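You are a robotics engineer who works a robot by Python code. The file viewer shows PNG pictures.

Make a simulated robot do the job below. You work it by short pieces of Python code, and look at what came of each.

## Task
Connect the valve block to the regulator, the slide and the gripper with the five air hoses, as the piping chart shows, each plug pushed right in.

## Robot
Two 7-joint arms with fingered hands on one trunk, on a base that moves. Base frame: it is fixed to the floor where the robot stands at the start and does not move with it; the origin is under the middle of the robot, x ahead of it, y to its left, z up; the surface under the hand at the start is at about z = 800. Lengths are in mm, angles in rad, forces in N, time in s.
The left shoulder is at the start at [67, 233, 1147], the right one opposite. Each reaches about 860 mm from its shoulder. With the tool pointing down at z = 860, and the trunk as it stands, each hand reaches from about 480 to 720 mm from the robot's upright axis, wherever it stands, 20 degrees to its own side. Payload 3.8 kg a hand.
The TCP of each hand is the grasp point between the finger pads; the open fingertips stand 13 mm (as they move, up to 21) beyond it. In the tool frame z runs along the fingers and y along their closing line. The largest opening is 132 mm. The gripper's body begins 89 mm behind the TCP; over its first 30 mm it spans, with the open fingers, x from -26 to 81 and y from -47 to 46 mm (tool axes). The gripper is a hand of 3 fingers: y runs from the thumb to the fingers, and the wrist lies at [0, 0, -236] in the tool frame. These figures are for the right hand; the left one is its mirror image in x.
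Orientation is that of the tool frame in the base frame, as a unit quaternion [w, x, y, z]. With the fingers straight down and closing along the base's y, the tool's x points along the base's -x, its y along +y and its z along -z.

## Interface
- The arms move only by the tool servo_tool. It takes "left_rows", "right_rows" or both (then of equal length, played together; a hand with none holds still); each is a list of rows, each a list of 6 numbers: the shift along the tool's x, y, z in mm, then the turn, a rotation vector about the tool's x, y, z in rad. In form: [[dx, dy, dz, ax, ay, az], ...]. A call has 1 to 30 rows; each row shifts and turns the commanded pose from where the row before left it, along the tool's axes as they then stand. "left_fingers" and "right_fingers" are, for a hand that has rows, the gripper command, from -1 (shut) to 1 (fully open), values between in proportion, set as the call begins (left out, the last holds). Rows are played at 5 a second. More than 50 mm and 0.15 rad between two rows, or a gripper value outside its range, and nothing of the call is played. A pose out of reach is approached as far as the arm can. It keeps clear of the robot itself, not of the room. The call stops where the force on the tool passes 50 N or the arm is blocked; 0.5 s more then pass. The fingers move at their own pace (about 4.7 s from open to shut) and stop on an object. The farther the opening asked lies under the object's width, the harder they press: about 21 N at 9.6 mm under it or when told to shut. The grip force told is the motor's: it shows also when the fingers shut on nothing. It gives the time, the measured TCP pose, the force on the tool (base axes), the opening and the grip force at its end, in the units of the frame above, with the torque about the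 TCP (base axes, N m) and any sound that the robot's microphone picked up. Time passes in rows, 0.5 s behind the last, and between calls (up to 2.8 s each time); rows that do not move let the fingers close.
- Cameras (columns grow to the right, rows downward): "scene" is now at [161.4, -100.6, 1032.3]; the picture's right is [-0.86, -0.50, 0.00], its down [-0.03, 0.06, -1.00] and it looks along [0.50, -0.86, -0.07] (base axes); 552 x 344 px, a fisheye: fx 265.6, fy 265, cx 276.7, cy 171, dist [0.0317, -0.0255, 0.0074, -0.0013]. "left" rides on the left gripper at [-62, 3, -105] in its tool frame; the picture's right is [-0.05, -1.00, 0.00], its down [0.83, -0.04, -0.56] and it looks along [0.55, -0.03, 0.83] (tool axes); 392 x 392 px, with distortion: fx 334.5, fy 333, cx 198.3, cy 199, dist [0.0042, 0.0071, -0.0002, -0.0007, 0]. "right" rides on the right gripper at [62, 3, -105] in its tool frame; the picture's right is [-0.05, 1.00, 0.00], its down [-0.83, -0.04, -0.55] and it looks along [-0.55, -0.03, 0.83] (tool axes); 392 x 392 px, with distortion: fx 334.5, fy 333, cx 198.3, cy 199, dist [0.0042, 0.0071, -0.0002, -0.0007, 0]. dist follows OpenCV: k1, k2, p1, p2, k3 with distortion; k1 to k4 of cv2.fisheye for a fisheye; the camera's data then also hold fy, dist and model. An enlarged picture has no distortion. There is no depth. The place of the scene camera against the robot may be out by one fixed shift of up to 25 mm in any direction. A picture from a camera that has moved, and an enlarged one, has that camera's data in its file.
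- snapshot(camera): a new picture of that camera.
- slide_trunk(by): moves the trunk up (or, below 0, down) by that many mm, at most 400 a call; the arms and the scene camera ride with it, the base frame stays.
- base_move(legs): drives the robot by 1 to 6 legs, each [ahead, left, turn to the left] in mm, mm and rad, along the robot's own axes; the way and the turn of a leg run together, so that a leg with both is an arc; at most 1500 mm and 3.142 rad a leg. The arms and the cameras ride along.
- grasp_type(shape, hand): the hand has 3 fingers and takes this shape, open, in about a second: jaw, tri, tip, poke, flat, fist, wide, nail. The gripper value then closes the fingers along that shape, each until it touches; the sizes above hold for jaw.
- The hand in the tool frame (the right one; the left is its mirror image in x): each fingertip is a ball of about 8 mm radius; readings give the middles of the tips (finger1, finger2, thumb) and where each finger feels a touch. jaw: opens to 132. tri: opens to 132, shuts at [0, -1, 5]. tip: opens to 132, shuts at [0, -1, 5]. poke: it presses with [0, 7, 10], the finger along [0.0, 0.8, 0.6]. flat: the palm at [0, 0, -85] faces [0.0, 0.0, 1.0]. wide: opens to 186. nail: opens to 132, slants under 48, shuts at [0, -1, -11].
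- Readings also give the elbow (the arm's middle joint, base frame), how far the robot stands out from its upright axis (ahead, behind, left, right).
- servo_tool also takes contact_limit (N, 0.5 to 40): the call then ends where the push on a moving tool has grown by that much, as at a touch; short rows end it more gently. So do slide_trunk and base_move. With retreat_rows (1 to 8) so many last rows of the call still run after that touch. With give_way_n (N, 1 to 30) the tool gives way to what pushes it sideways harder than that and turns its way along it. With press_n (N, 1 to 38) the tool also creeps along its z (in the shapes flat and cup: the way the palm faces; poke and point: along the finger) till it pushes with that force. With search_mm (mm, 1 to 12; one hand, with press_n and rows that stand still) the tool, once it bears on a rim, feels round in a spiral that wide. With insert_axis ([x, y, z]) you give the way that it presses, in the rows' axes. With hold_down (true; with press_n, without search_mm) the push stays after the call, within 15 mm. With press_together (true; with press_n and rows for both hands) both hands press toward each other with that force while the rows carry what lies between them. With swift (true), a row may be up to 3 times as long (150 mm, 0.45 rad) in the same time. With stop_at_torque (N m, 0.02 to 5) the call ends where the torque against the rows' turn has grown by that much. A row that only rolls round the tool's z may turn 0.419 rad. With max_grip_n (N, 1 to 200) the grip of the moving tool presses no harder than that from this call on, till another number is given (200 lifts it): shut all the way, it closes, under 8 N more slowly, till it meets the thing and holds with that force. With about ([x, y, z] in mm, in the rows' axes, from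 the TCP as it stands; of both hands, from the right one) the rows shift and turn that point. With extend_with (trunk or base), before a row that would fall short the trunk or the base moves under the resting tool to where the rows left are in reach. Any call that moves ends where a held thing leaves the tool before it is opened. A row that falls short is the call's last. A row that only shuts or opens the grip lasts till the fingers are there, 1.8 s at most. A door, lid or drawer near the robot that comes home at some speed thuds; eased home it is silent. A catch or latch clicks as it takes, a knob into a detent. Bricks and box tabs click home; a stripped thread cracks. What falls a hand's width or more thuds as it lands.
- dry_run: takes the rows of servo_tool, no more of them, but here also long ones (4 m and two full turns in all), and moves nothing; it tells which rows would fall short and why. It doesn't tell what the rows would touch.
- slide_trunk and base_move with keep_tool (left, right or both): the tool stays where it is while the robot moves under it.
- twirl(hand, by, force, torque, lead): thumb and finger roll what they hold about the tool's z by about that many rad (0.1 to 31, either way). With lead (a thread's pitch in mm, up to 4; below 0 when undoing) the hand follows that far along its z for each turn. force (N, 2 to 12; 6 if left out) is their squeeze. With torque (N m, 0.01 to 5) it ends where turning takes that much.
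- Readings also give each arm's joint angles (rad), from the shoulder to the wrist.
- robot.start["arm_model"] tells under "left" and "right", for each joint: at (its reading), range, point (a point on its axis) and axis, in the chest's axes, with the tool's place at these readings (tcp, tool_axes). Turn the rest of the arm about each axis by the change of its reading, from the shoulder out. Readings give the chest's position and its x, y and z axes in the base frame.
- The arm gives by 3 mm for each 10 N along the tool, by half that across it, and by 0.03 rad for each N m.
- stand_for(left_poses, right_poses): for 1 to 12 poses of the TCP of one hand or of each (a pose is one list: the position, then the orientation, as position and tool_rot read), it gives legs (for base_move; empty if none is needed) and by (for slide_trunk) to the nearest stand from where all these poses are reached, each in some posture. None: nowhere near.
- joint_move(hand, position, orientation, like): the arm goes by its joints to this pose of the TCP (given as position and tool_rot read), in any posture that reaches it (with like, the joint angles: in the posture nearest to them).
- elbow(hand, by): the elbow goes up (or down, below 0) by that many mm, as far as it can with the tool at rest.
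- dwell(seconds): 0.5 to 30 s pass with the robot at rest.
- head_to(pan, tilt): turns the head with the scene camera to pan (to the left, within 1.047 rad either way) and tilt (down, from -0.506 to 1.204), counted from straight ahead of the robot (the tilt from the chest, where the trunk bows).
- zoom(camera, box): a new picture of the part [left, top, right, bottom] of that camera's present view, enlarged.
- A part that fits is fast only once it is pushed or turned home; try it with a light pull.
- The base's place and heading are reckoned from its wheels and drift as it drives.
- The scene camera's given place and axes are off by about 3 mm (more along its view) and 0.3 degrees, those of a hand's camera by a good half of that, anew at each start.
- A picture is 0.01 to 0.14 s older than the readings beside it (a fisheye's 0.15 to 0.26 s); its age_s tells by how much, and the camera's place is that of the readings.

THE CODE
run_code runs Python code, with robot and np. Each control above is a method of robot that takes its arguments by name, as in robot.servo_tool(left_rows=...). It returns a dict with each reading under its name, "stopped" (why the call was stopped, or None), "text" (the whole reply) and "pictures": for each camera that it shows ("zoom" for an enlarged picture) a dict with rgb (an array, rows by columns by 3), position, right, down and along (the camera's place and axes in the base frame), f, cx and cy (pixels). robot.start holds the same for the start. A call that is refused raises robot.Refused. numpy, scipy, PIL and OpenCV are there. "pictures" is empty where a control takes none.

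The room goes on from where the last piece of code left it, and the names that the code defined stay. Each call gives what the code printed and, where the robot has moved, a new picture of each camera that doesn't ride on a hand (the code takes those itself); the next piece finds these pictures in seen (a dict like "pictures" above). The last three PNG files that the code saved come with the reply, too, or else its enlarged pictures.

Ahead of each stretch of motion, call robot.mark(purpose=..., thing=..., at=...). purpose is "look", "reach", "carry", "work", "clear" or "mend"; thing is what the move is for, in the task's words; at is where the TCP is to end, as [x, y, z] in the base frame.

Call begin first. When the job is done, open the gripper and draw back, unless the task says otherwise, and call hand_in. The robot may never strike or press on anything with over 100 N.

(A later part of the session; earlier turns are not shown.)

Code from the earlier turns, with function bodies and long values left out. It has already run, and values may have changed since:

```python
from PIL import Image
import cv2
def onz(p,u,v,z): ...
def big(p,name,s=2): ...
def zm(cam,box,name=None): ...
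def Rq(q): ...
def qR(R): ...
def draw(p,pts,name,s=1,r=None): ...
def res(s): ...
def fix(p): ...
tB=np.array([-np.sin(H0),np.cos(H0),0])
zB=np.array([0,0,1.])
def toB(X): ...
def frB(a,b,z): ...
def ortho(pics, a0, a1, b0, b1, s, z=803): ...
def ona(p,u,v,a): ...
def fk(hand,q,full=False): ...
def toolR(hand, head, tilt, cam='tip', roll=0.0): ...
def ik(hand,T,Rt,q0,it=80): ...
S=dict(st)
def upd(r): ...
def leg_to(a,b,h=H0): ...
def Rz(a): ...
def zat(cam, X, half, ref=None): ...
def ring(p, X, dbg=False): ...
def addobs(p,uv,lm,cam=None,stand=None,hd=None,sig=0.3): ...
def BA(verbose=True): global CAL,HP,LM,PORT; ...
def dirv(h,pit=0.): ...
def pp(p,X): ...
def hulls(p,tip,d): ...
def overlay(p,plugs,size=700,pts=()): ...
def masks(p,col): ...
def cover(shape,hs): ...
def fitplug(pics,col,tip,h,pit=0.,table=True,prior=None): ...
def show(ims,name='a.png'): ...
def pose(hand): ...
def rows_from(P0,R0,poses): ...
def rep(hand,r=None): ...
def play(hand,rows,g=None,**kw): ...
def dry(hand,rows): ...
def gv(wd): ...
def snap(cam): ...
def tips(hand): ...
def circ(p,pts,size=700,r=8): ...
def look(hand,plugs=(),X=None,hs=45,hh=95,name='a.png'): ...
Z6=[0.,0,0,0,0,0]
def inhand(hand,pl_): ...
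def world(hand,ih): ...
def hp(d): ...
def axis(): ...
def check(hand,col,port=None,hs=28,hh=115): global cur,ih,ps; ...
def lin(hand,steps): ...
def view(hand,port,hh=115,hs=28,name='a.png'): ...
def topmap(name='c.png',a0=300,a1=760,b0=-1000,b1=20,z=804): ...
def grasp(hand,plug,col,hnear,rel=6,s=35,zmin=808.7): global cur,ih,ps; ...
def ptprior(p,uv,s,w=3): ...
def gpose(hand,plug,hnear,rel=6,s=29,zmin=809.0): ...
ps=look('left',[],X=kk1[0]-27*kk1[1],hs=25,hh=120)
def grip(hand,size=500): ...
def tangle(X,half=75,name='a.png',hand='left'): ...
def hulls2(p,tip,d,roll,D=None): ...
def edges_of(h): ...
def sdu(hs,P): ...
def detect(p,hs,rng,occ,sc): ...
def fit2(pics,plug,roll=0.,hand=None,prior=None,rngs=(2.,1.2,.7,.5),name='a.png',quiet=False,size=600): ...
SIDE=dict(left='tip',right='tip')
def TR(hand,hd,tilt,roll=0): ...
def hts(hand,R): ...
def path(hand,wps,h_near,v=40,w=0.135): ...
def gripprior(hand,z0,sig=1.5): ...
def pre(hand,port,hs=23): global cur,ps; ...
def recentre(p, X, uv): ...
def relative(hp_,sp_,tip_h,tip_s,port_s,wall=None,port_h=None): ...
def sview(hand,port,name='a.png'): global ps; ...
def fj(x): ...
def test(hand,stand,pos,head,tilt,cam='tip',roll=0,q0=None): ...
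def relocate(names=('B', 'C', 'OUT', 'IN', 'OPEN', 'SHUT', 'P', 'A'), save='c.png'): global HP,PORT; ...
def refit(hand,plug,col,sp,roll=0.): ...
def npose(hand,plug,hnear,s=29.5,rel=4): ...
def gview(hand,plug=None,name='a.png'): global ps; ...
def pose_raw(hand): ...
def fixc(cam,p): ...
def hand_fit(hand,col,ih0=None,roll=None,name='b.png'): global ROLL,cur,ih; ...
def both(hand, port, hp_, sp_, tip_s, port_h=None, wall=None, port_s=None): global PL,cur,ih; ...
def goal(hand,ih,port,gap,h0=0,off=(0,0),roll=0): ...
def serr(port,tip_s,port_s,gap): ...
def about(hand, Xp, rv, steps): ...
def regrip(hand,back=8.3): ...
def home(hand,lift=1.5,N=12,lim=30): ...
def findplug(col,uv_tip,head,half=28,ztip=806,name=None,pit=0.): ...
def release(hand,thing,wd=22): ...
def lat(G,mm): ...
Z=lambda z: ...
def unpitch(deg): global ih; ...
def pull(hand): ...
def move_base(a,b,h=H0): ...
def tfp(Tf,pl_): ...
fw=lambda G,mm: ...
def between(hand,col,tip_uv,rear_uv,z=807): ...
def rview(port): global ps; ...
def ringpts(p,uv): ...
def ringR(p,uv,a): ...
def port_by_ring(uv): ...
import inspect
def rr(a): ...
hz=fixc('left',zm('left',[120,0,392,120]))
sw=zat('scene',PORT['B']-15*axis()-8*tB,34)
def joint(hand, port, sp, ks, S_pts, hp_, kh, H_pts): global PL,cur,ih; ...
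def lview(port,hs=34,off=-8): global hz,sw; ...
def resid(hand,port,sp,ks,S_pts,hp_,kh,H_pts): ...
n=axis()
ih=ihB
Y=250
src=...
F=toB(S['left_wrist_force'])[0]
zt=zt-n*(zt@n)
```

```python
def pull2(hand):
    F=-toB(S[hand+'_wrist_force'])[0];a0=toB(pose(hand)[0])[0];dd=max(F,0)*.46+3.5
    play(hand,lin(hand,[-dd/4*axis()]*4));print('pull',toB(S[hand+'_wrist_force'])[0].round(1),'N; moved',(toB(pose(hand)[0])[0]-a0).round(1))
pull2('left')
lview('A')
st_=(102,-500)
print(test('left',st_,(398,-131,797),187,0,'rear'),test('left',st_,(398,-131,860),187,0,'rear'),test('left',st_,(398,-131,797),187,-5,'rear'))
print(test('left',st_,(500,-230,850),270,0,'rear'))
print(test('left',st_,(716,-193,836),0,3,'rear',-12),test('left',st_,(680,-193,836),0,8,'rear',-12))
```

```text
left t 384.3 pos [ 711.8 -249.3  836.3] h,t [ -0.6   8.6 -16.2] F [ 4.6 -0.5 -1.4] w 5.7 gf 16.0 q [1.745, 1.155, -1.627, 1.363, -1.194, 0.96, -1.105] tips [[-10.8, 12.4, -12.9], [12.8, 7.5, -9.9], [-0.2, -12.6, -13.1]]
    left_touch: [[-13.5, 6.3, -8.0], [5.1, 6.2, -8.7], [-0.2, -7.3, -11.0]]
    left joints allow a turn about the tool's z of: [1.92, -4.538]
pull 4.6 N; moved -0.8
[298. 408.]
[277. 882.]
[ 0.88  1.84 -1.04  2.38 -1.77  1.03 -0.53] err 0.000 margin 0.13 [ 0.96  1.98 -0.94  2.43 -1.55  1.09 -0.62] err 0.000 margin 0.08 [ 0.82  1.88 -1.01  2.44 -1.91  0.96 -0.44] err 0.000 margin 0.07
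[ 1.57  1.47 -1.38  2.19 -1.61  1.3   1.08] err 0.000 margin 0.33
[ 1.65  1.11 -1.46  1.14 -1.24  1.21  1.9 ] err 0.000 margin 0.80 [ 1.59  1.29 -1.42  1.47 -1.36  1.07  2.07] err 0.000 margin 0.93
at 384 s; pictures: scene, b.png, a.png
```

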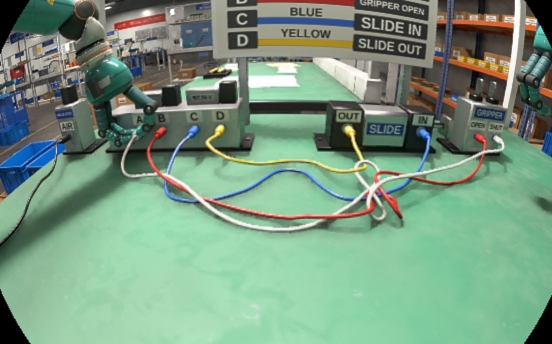

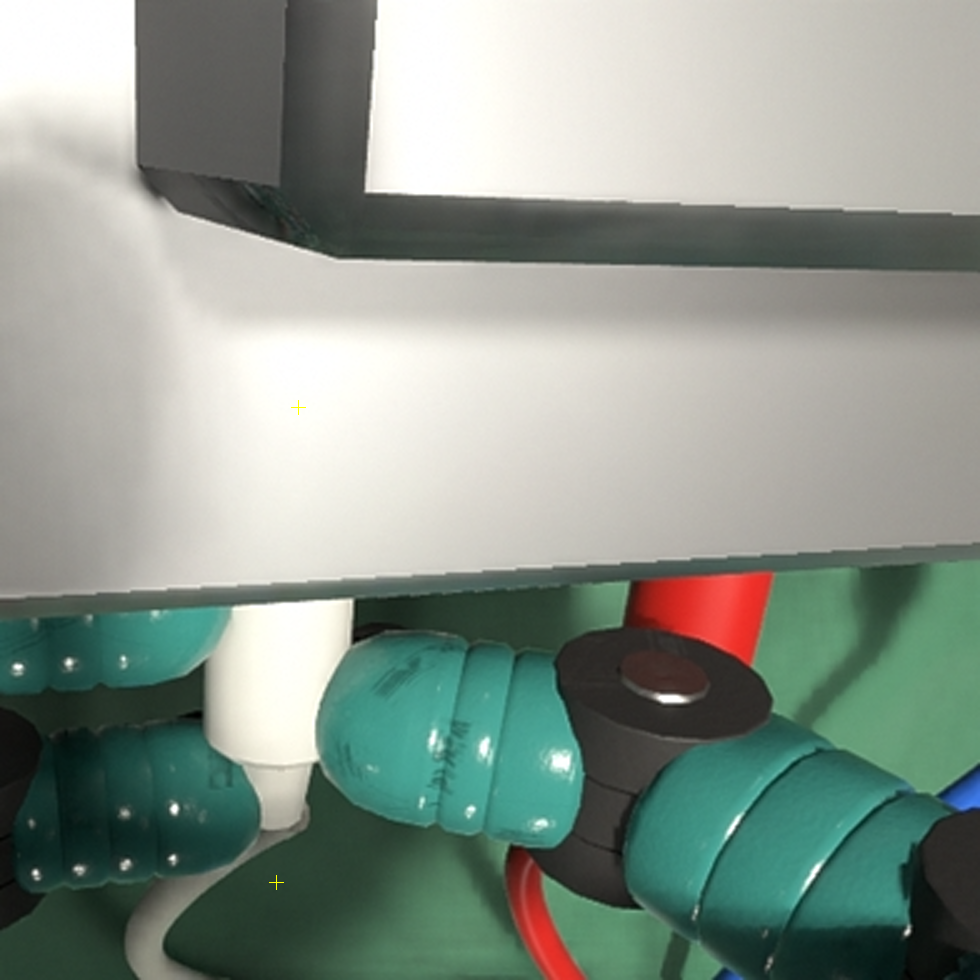

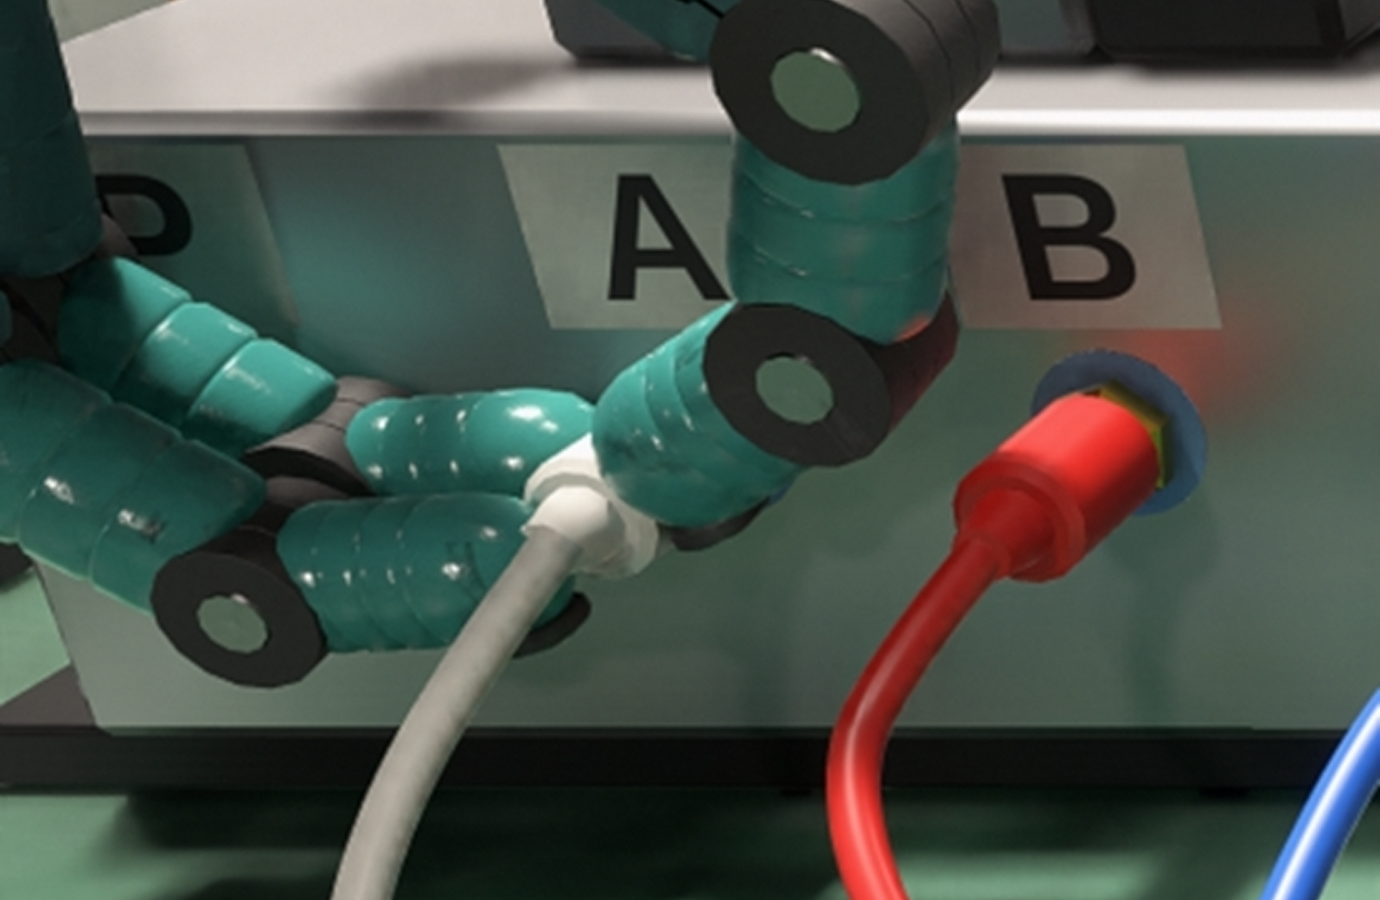

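```python
SIDE['left']='rear'
U=release('left','white hose plug',wd=20);U[3]%=360;print(U)
robot.mark(purpose='reach',thing='black hose plug',at=list(frB(398,-131,797)))
rows=path('left',[U,(640,-215,885,181,-5,10),(470,-148,862,185,0,2),(398,-131,838,187,0,0)],180)
dry('left',rows)
```

```text
left t 385.4 pos [ 711.3 -249.4  836.4] h,t [179.4  -8.2  16.1] F [-0.5 -0.  -0.6] w 20.4 gf 0.0 q [1.745, 1.152, -1.625, 1.358, -1.192, 0.963, -1.107] tips [[-11.7, 17.2, -11.8], [12.3, 18.4, -11.1], [-0.1, -20.4, -12.1]]
    left_mean force: [0.47, -0.32, 0.25]
    right_mean force: [0.05, -0.05, 0.12]
    left joints allow a turn about the tool's z of: [1.92, -4.538]
[ 700.611 -239.972  868.74   179.386   -8.176   16.063]
11 every row is in reach
left fingertips at the last pose, as now bent (base frame): [[329.0, -265.0, 848.0], [306.0, -257.0, 848.0], [307.0, -298.0, 849.0]]
at 385 s; pictures: scene
```

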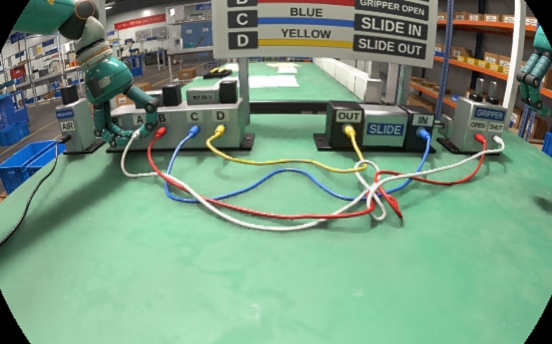

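```python
play('left',rows)
hf=fixc('left',snap('left'))
Image.fromarray(cv2.resize(hf['rgb'],(784,784))).save('c.png')
```

```text
left t 388.1 pos [ 397.8 -131.9  837.1] h,t [-173.2   -0.5    0.3] F [-0.   0.5  0.4] w 20.9 gf 0.0 q [1.705, 1.948, -1.798, 2.436, -1.702, 1.063, -0.593] tips [[-11.7, 17.2, -11.8], [11.7, 18.4, -11.5], [-0.2, -19.0, -11.0]]
    left joints allow a turn about the tool's z of: [2.269, -3.491]
at 388 s; pictures: scene, c.png
```

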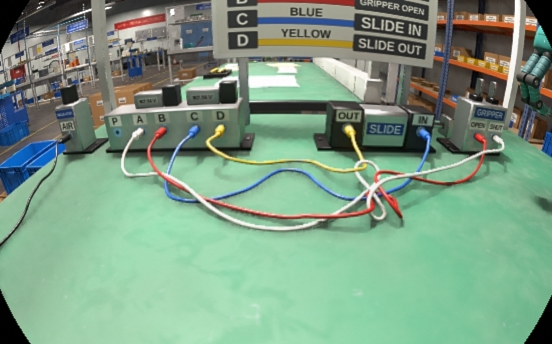

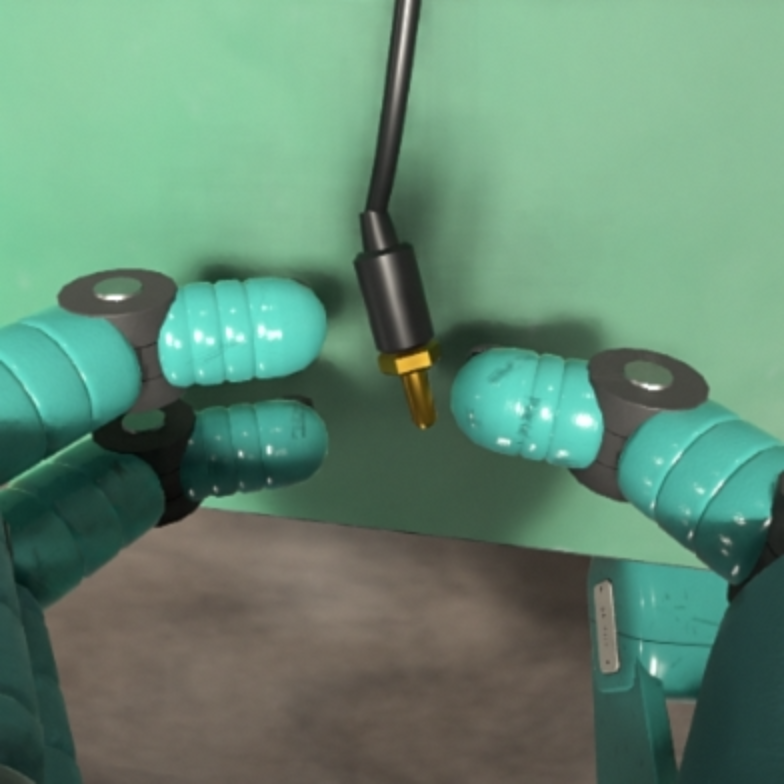

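```python
t=onz(hf,425/2,425/2,812);e_=onz(hf,373/2,215/2,806);d=(t-e_)/np.linalg.norm(t-e_);print(toB(t),toB(e_),np.linalg.norm(t-e_))
a_=zat('left',(t+e_)/2,72);ims=[];res=[]
for pit in (-8,0,8,14):
    h,_=hp(d);dd=dirv(h,np.radians(pit));zc=807.3+(15*np.sin(np.radians(pit)) if pit>=0 else 1.6)
    t=onz(hf,425/2,425/2,zc+25*dd[2])
    def pr(t,d): return [(min((t-39.5*d)[2],(t-15*d)[2]-.3)-807.3)/.2]
    q=fit2([a_],(t,dd),0.2,'left',prior=pr,name=None,size=450);ims+=fit2.last['ims'];res.append(q);print(npose('left',q,200).round(1))
show(ims)
```

```text
[ 365.415 -145.994  812.   ] [ 413.763 -125.653  806.   ] 52.795280269029085
plug tip [ 361.5 -147.1  805.3] head -158.5 pitch -8.7 med res 0.069 141
[ 389.3 -135.7  797.7  201.5   -4.7    0. ]
plug tip [ 362.1 -147.   806.3] head -158.1 pitch -5.2 med res 0.064 143
[ 389.4 -135.5  796.8  201.9   -1.2    0. ]
plug tip [ 372.  -144.6  821.2] head -155.5 pitch 20.6 med res 0.044 244
[ 396.9 -132.7  798.7  204.5    0.     0. ]
plug tip [ 372.1 -144.6  821.4] head -155.4 pitch 20.9 med res 0.047 241
[ 396.9 -132.7  798.8  204.6    0.     0. ]
at 388 s; pictures: a.png
```

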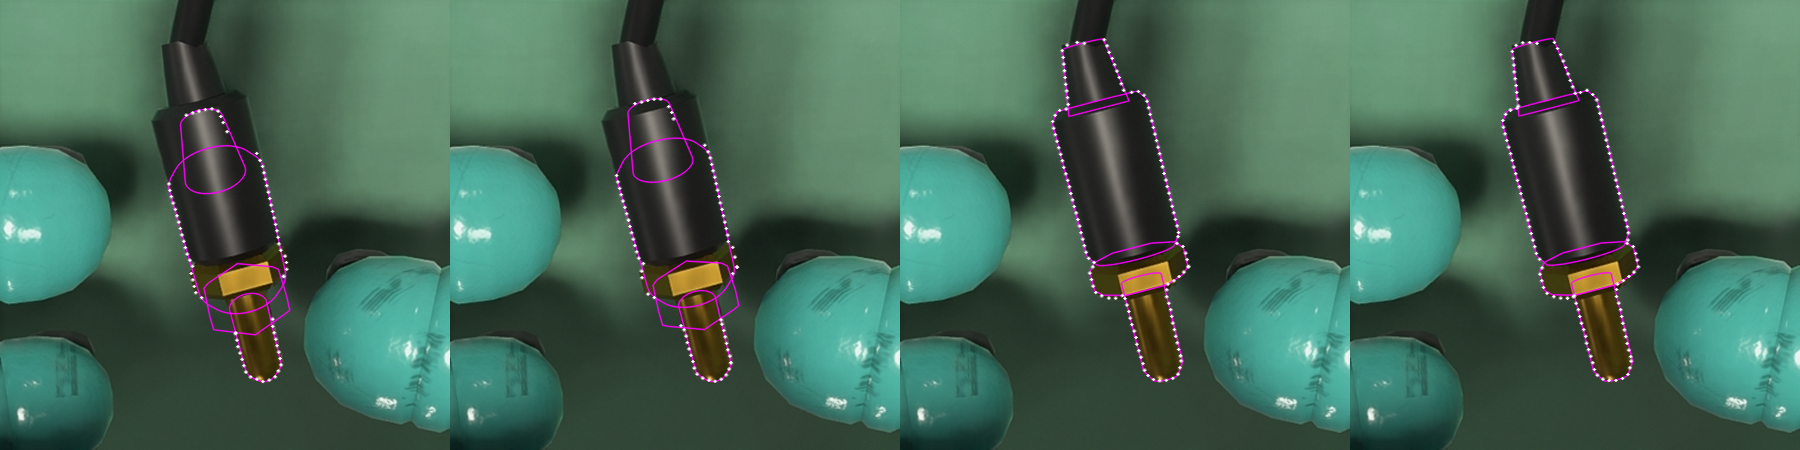

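```python
k2p=res[2];R=TR('left',204.5,18);c=k2p[0]-29.8*k2p[1];c[2]=812.6
G=np.r_[toB(c-R@[0,-.5,-11.3]),204.5,18,0];print(G)
rows=path('left',[G+Z(19)+fw(G,-3)-np.r_[0,0,0,2,2,0],G+Z(.3)],187,v=9)
dry('left',rows)
play('left',rows,gv(22),contact_limit=5)
def hview(hand,plug=None):
    global ps
    ps=[zat(hand,tips(hand).mean(0),120)];show([overlay(ps[0],[plug] if plug else [],pts=tips(hand))])
    if plug: inhand(hand,plug)
hview('left',k2p)
```

```text
[ 393.947 -134.014  801.853  204.5     18.       0.   ]
7 every row is in reach
left fingertips at the last pose, as now bent (base frame): [[323.0, -261.0, 809.0], [300.0, -261.0, 817.0], [312.0, -298.0, 814.0]]
left t 390.3 pos [ 394.1 -132.7  803.1] h,t [-155.2   18.4   -0.4] F [-0.1 -0.   0.3] w 21.3 gf 0.1 q [1.707, 1.744, -1.899, 2.133, -1.332, 1.103, -0.567] tips [[-11.7, 17.2, -11.8], [12.2, 18.5, -11.0], [-0.2, -20.3, -11.5]]
    left joints allow a turn about the tool's z of: [2.443, -3.491]
in hand: tip [29.5 -1.4 -9.3] dir [ 0.999  0.006 -0.039]
at 390 s; pictures: scene, a.png
```

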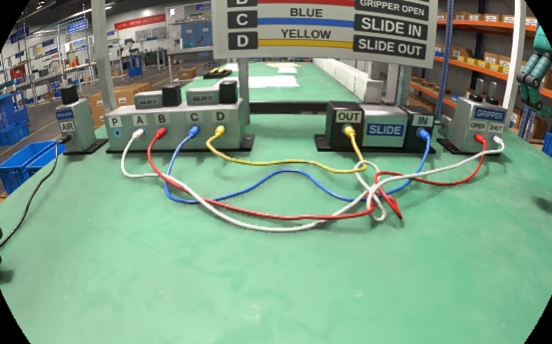

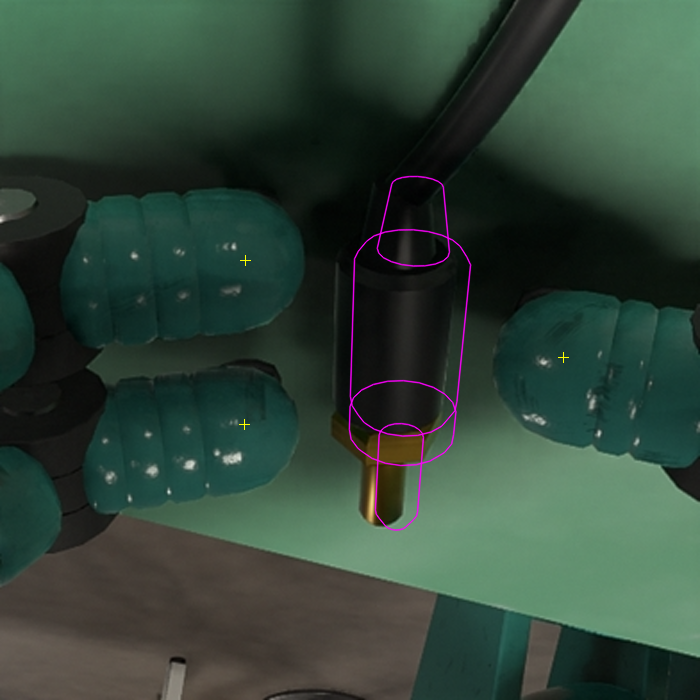

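```python
R=pose('left')[1]
play('left',lin('left',[-1.0*R[:,0]+1.2*R[:,2]]),contact_limit=4)
play('left',[Z6]*3,-1,max_grip_n=11)
hview('left')
hand_fit('left','black',(np.array([29,-.5,-11.5]),np.array([1,0,-.03])))
```

```text
left t 391.0 pos [ 395.9 -133.1  800.3] h,t [-155.2   18.4   -0.4] F [ 0.1 -0.6  1.9] w 21.9 gf 0.1 q [1.705, 1.742, -1.899, 2.128, -1.332, 1.101, -0.571] tips [[-11.7, 17.2, -11.8], [12.2, 18.5, -11.0], [-0.2, -20.3, -11.5]]
    left_touch: [[-16.1, 13.0, -4.0], -, -]
    left joints allow a turn about the tool's z of: [2.443, -3.491]
left t 392.5 pos [ 396.  -133.   800.1] h,t [-155.2   18.4   -0.4] F [0.7 0.6 0.7] w 9.7 gf 7.6 q [1.705, 1.74, -1.899, 2.128, -1.332, 1.101, -0.571] tips [[-12.1, 12.2, -11.4], [12.3, 12.1, -10.6], [0.4, -14.1, -13.0]]
    left_mean force: [-0.15, 0.26, 1.25]
    left_touch: [[-11.7, 5.6, -9.2], [11.2, 6.0, -9.5], [0.7, -6.9, -10.9]]
    right_mean force: [0.01, 0.17, 0.03]
    left joints allow a turn about the tool's z of: [2.443, -3.491]
in hand: tip [ 29.5  -0.9 -10.5] dir [0.999 0.003 0.035]
fit 0.065 cam dev [-2.2 -0.7  1.5]
at 393 s; pictures: scene, a.png, b.png
```

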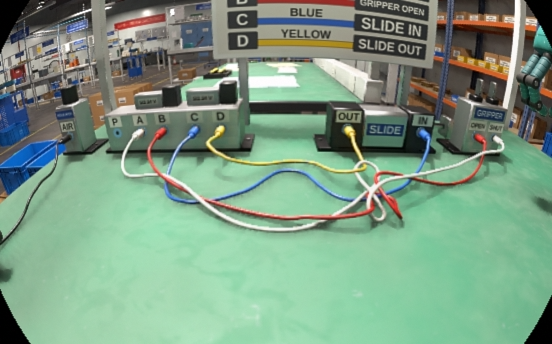

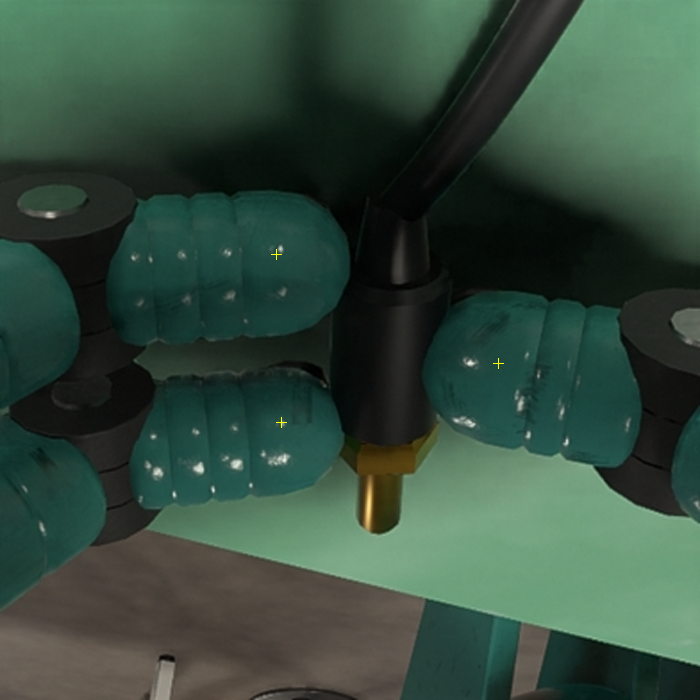

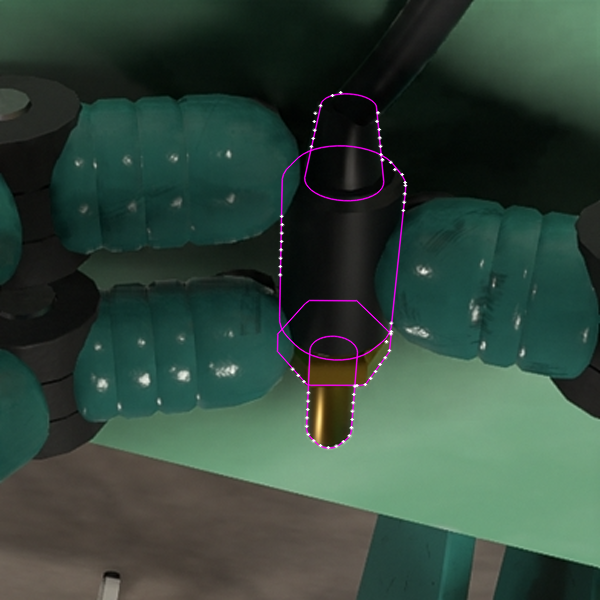

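```python
unpitch(1.0)
PLP=frB(734.6,-192.8,848.3)
Gq=goal('left',ih,PLP,17,roll=-12);Gq[3]+=360;print(Gq)
robot.mark(purpose='carry',thing='black hose plug to port P',at=list(frB(*Gq[:3])))
rows=path('left',[(399,-137,816,208,16,0),(455,-200,850,258,8,0),(555,-215,858,318,3,-5),(645,-196,846,354,Gq[4],-11),Gq],205,v=32)
dry('left',rows)
play('left',rows)
hand_fit('left','black',ih)
def rview2(hand,port):
    global ps
    c=world(hand,ih);ps=[zat(hand,(c[0]+PLP)/2,45),zat('scene',PORT[port]-15*axis(),23)];show([overlay(p,[c],pts=[PLP]) for p in ps])
rview2('left','P')
```

```text
[ 688.284 -195.787  837.737  359.839    0.991  -12.   ]
23 every row is in reach
left fingertips at the last pose, as now bent (base frame): [[537.0, -456.0, 852.0], [559.0, -466.0, 853.0], [559.0, -437.0, 849.0]]
left t 397.6 pos [ 687.9 -196.3  839.5] h,t [ -0.3   1.1 -12.1] F [-0.4  0.2  1. ] w 7.8 gf 8.1 q [1.813, 1.183, -1.752, 1.286, -1.077, 1.098, 1.899] tips [[-11.4, 11.1, -11.3], [12.3, 12.1, -10.6], [-0.4, -14.8, -12.0]]
    left_touch: [[-10.8, 5.2, -9.7], [11.4, 5.6, -8.3], [0.6, -6.9, -10.5]]
    left joints allow a turn about the tool's z of: [4.887, -1.396]
in hand: tip [29.2 -1.3 -9.7] dir [0.999 0.002 0.037]
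fit 0.053 cam dev [-0.1 -1.5 -0.5]
at 398 s; pictures: scene, b.png, a.png
```

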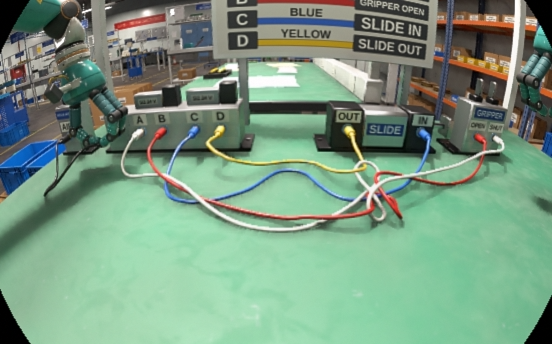

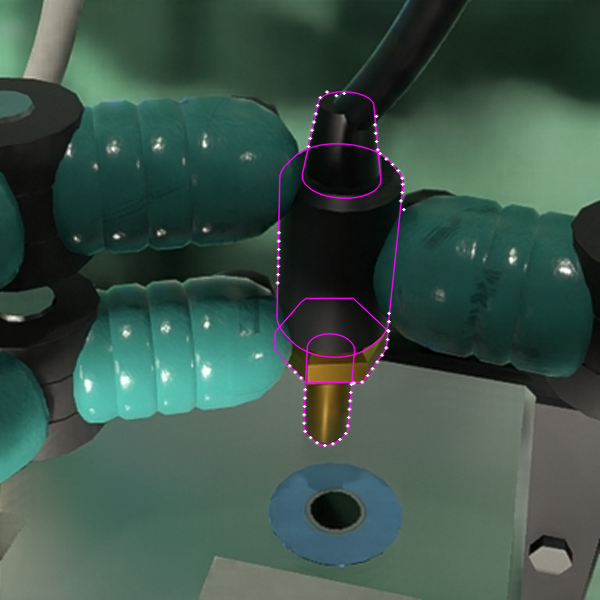

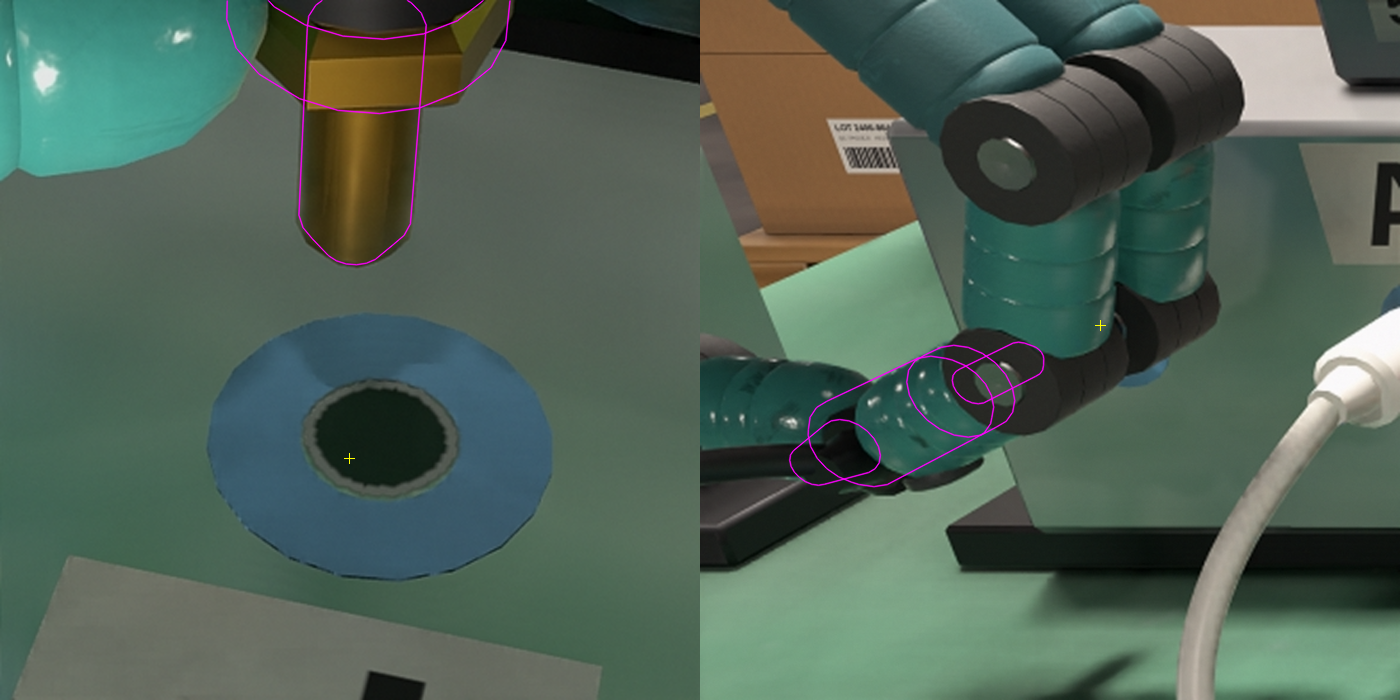

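```python
exec(inspect.getsource(port_by_ring).replace("'right'","'left'").replace("def port_by_ring","def port_by_ringL"))
PL=port_by_ringL((380,438));unpitch(0.3)
Gp=goal('left',ih,PL,2.5,roll=-12);print(Gp)
if np.linalg.norm(PL-PLP)<6:
    robot.mark(purpose='work',thing='black hose plug into port P',at=list(frB(*Gp[:3])+11*axis()))
    play('left',path('left',[Gp-np.r_[7,0,0,0,0,0],Gp],0,v=6),contact_limit=6)
    PLP=PL;rview2('left','P')
```

```text
port [ 732.1 -191.1  848.7] tip-port [-15.2  -2.    0.6]
[ 700.752 -194.409  838.585   -0.205    1.807  -12.   ]
left t 398.8 pos [ 699.6 -193.3  839.5] h,t [  0.1   1.5 -12.1] F [0.3 0.  0. ] w 7.8 gf 7.4 q [1.803, 1.155, -1.742, 1.225, -1.07, 1.105, 1.874] tips [[-11.4, 11.1, -11.3], [12.3, 12.1, -10.6], [-0.4, -14.8, -12.0]]
    left_touch: [[-10.7, 4.5, -9.2], [11.3, 5.0, -7.9], [-0.5, -6.8, -10.4]]
    left joints allow a turn about the tool's z of: [4.887, -1.222]
at 399 s; pictures: scene, a.png
```

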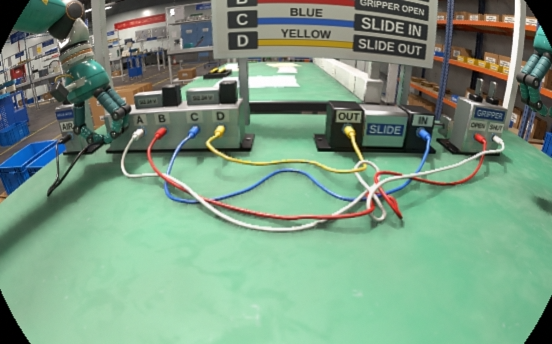

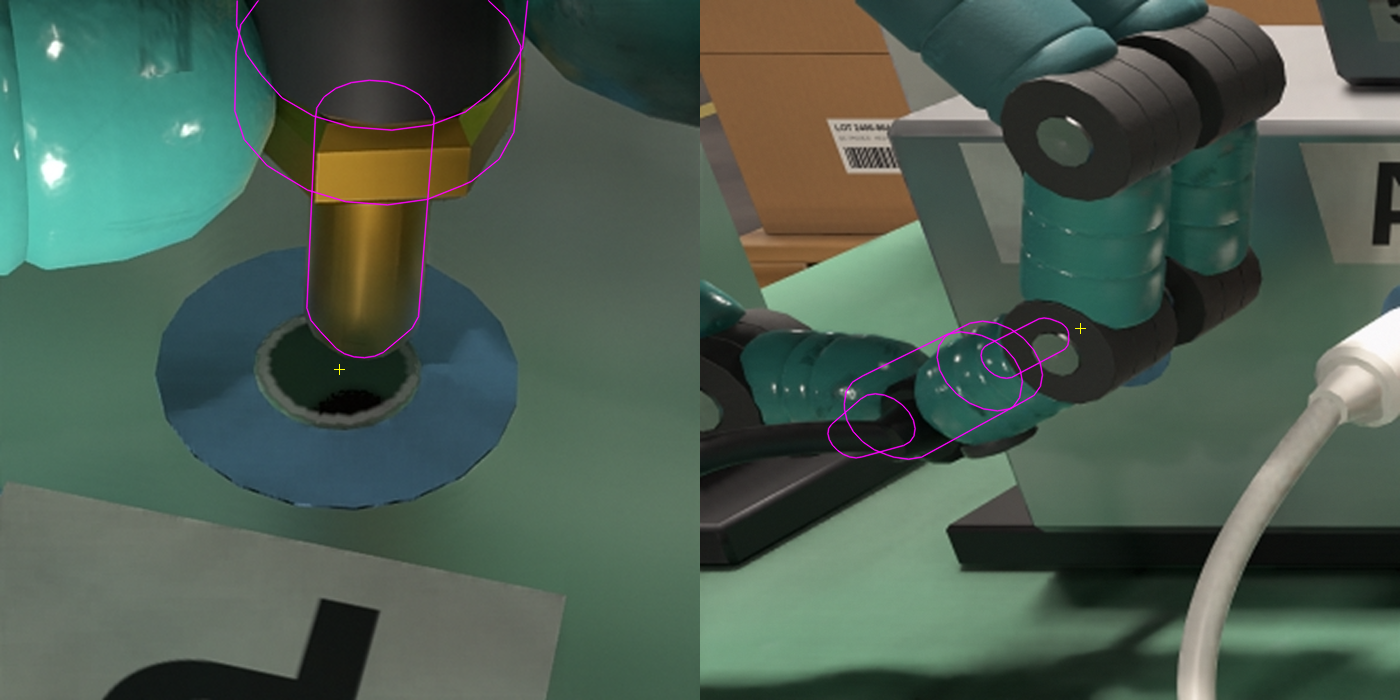

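```python
e=toB(world('left',ih)[0]-PL);print(e)
play('left',lin('left',[-e[1]*tB-.5*e[2]*zB]+[1.8*n]*9),contact_limit=8)
rview2('left','P')
```

```text
[-3.617  1.224  0.735]
left t 401.1 pos [ 712.8 -194.8  839.1] h,t [  0.2   1.4 -12.1] F [-7.2  0.9  1.8] w 8.3 gf 11.2 q [1.794, 1.107, -1.73, 1.134, -1.052, 1.133, 1.84] tips [[-12.1, 10.5, -11.0], [11.7, 11.2, -12.2], [-0.4, -14.8, -12.0]]
    left_touch: [[-11.7, 4.6, -9.8], [11.8, 5.9, -8.0], [0.2, -7.0, -9.8]]
    left joints allow a turn about the tool's z of: [4.887, -1.222]
at 401 s; pictures: scene, a.png
```

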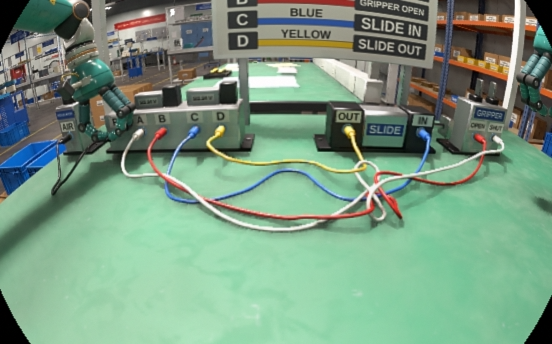

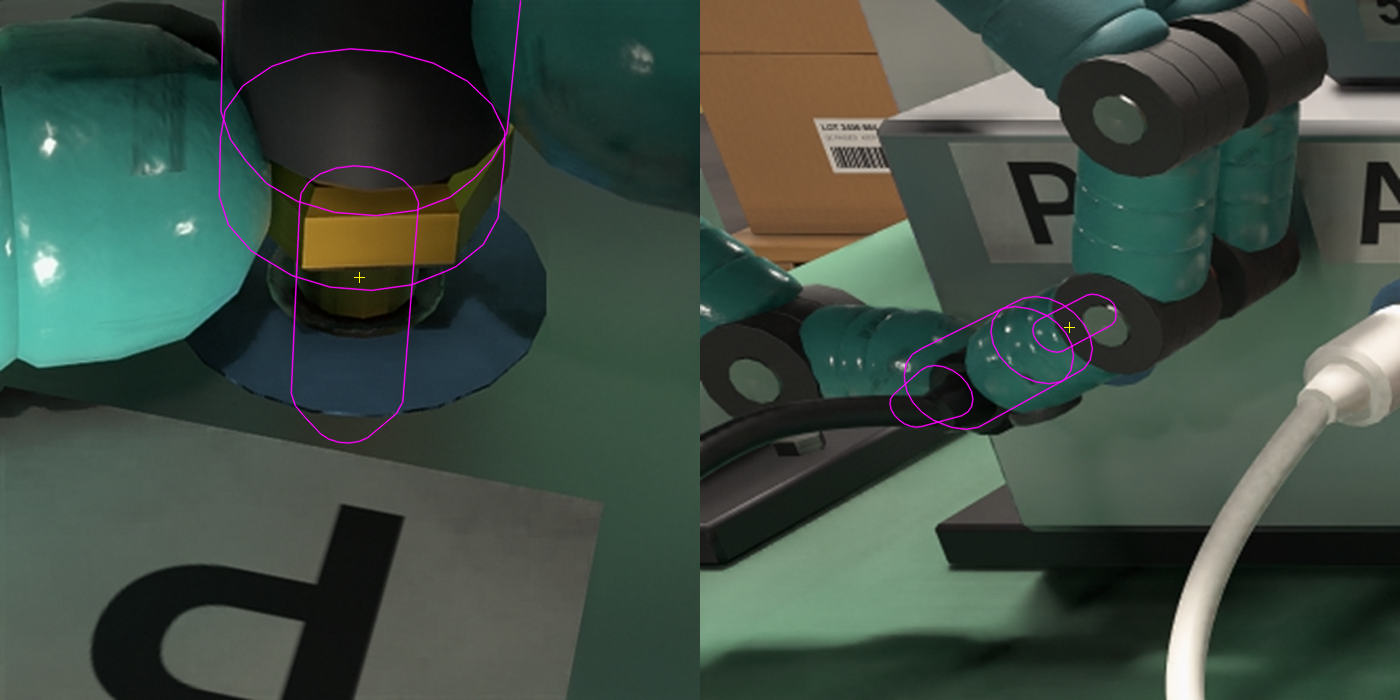

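```python
F=toB(S['left_wrist_force'])[0]
play('left',lin('left',[F*.42*n+.3*tB,0*n,0*n]+[-8.7/3*n]*3),gv(15))
play('left',[Z6]*2,-1,max_grip_n=16)
gview('left',name='b.png')
if S['left_gripper_width']>3.5:
    ok=home('left',lift=.5,N=11);print('snap',ok)
    rview2('left','P')
```

```text
left t 402.5 pos [ 704.  -194.6  837.4] h,t [  0.1   1.5 -12. ] F [-0.8 -0.  -0.4] w 14.0 gf 0.0 q [1.798, 1.141, -1.735, 1.199, -1.068, 1.112, 1.868] tips [[-12.2, 16.2, -11.3], [12.6, 14.8, -10.8], [0.1, -16.9, -10.8]]
    left joints allow a turn about the tool's z of: [4.887, -1.222]
left t 404.1 pos [ 704.1 -194.5  837.7] h,t [  0.1   1.6 -12.1] F [-0.3  1.   0.3] w 3.5 gf 4.1 q [1.798, 1.141, -1.735, 1.197, -1.068, 1.112, 1.866] tips [[-11.9, 5.5, -9.9], [12.2, 12.5, -10.7], [-0.6, -12.8, -12.5]]
    left_mean force: [-0.05, -0.16, 0.19]
    left_touch: [-, [11.1, 6.0, -8.5], [-0.3, -7.1, -9.4]]
    right_mean force: [0.14, 0.15, 0.11]
    left joints allow a turn about the tool's z of: [4.887, -1.222]
at 404 s; pictures: scene, b.png
```

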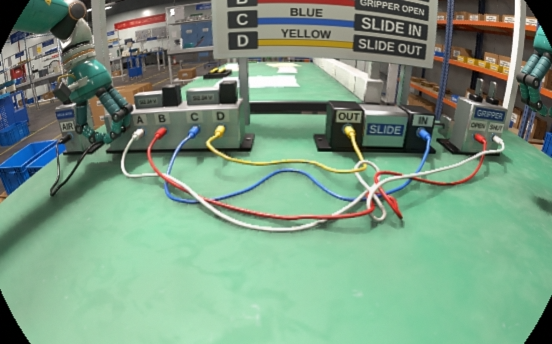

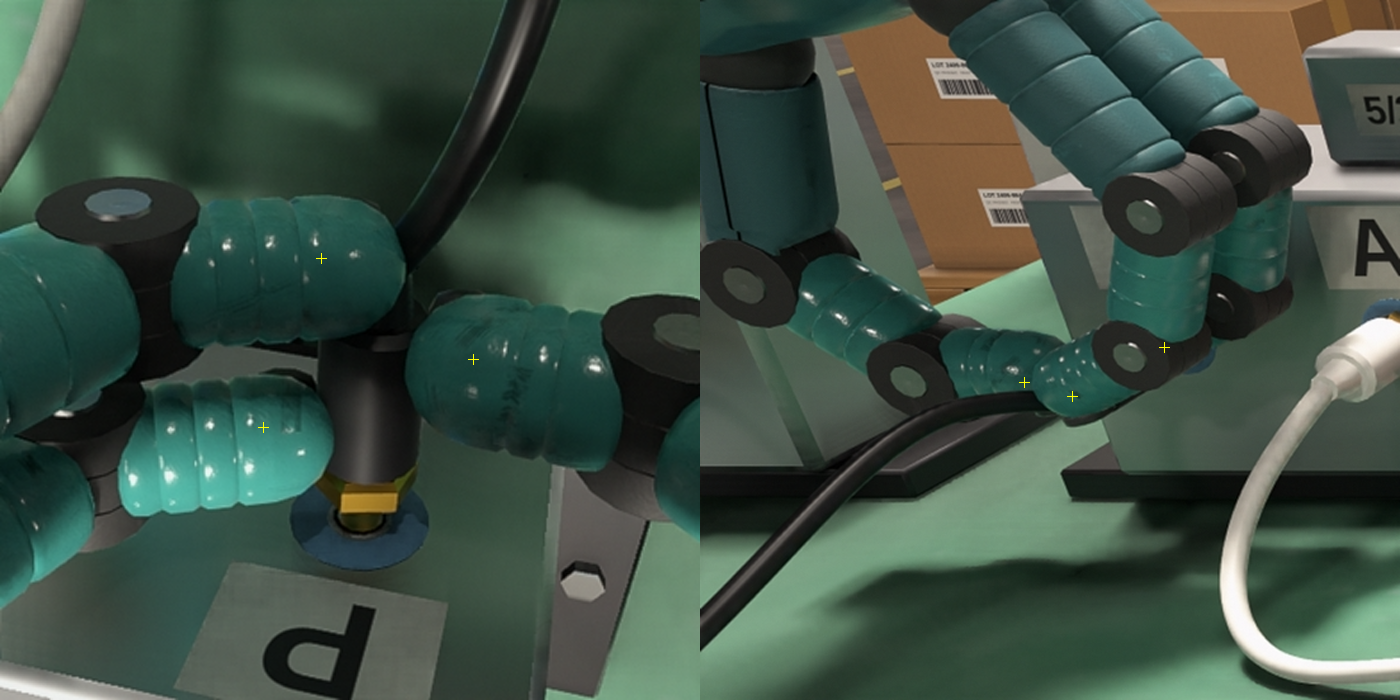

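```python
zt=pose('left')[1][:,2]
play('left',lin('left',[0*n,0*n,1.5*zt,1.5*zt+.4*n]),gv(14))
play('left',[Z6]*2,-1,max_grip_n=16)
gview('left',name='b.png')
if S['left_gripper_force']>9:
    ok=home('left',lift=.5,N=11);print('snap',ok)
    rview2('left','P')
```

```text
left t 406.0 pos [ 703.8 -195.5  834.5] h,t [ -0.1   1.6 -12.1] F [-0.1 -0.1  0. ] w 14.3 gf 0.0 q [1.794, 1.138, -1.735, 1.196, -1.068, 1.108, 1.866] tips [[-12.3, 15.1, -10.9], [11.6, 15.2, -11.1], [-0.4, -16.3, -11.5]]
    left joints allow a turn about the tool's z of: [4.887, -1.222]
left t 407.6 pos [ 703.8 -195.3  834.5] h,t [  0.1   1.6 -12.1] F [-0.1  0.5 -0.3] w 4.1 gf 7.0 q [1.794, 1.138, -1.735, 1.196, -1.068, 1.108, 1.866] tips [[-12.0, 4.8, -10.1], [12.2, 12.0, -10.9], [0.5, -14.3, -11.7]]
    left_mean force: [0.11, -0.06, 0.43]
    left_touch: [[-4.2, 5.1, -10.2], [13.1, 7.0, -9.7], [-0.5, -7.2, -10.5]]
    right_mean force: [-0.14, 0.02, 0.03]
    left joints allow a turn about the tool's z of: [4.887, -1.222]
at 408 s; pictures: scene, b.png
```

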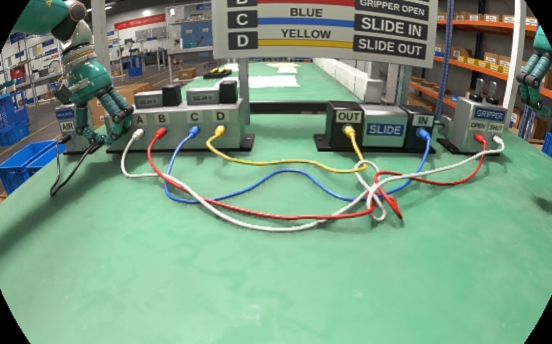

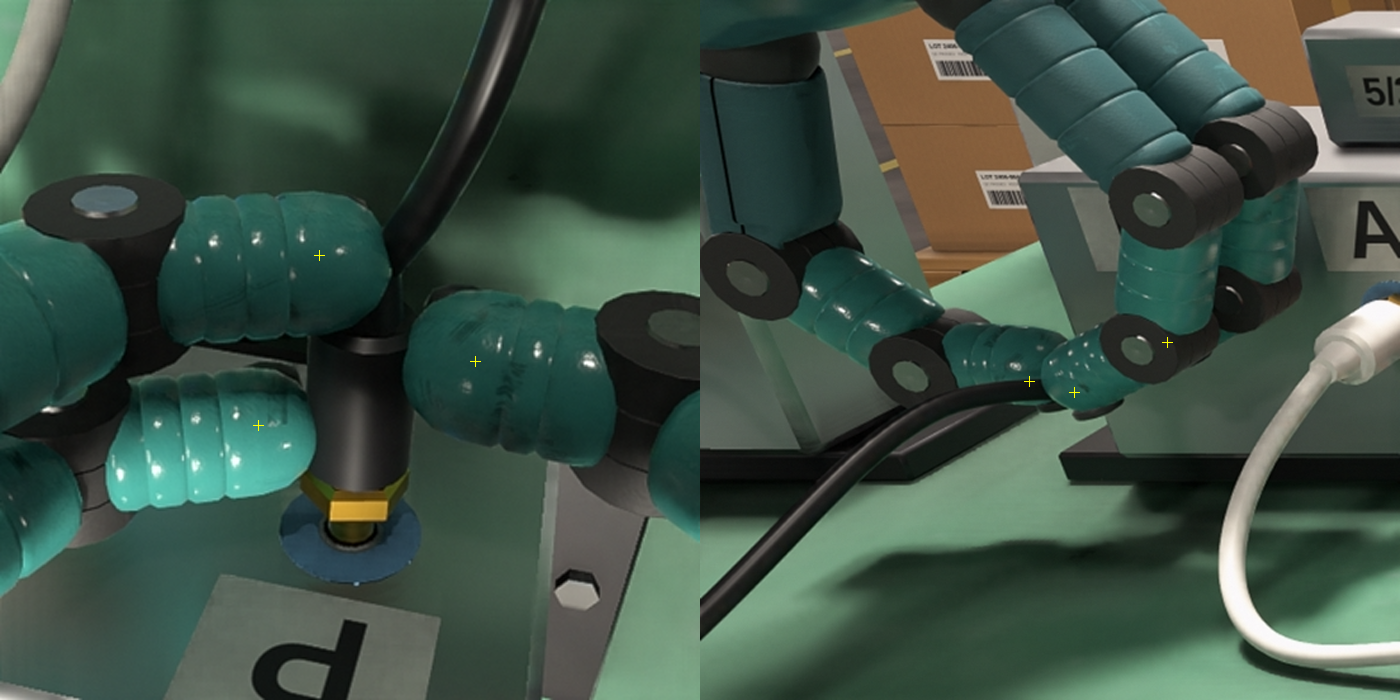

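```python
ok=home('left',lift=.5,N=11);print('snap',ok)
rview2('left','P')
```

```text
left t 410.3 pos [ 712.2 -194.5  835.7] h,t [  0.1   1.3 -11.9] F [-23.3  -0.4   2.8] w 2.8 gf 15.7 q [1.785, 1.098, -1.724, 1.117, -1.054, 1.138, 1.829] tips [[-12.1, 3.2, -11.1], [12.2, 12.0, -10.9], [0.4, -13.6, -12.0]]
    left_touch: [[-6.3, 5.1, -11.0], [11.8, 5.9, -10.1], [0.4, -6.7, -10.7]]
    left joints allow a turn about the tool's z of: [4.887, -1.222]
    heard: snap
snap True
at 410 s; pictures: scene, a.png
```

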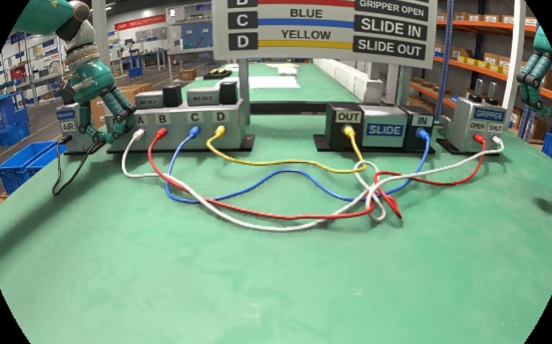

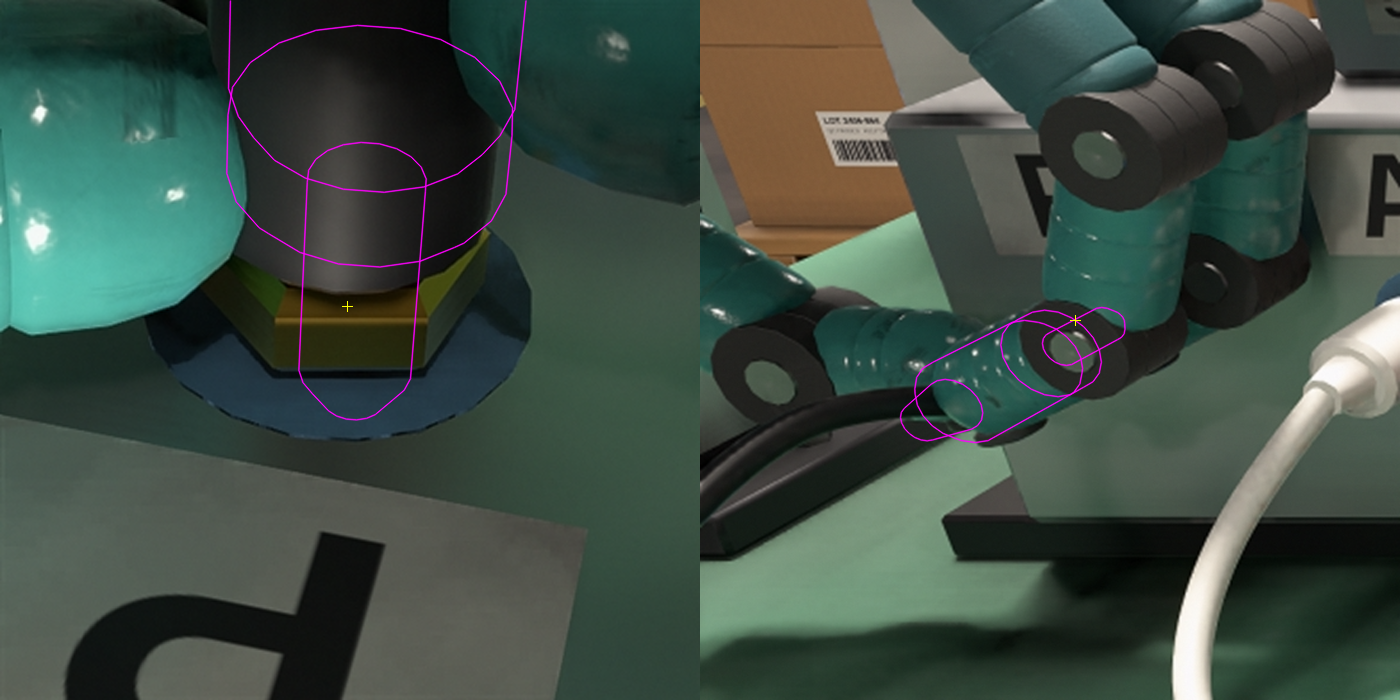

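```python
pull2('left')
rview2('left','P')
```

```text
left t 411.5 pos [ 708.6 -194.2  836.8] h,t [ -0.1   2.  -11.9] F [ 4.6  1.4 -0.5] w 2.5 gf 15.6 q [1.792, 1.127, -1.728, 1.173, -1.07, 1.112, 1.857] tips [[-12.1, 3.2, -11.1], [12.2, 12.0, -10.9], [0.4, -13.6, -12.0]]
    left_touch: [[-4.4, 3.9, -10.7], [11.5, 6.3, -10.1], [-0.1, -6.4, -11.6]]
    left joints allow a turn about the tool's z of: [4.887, -1.222]
pull 4.6 N; moved -3.6
at 411 s; pictures: scene, a.png
```

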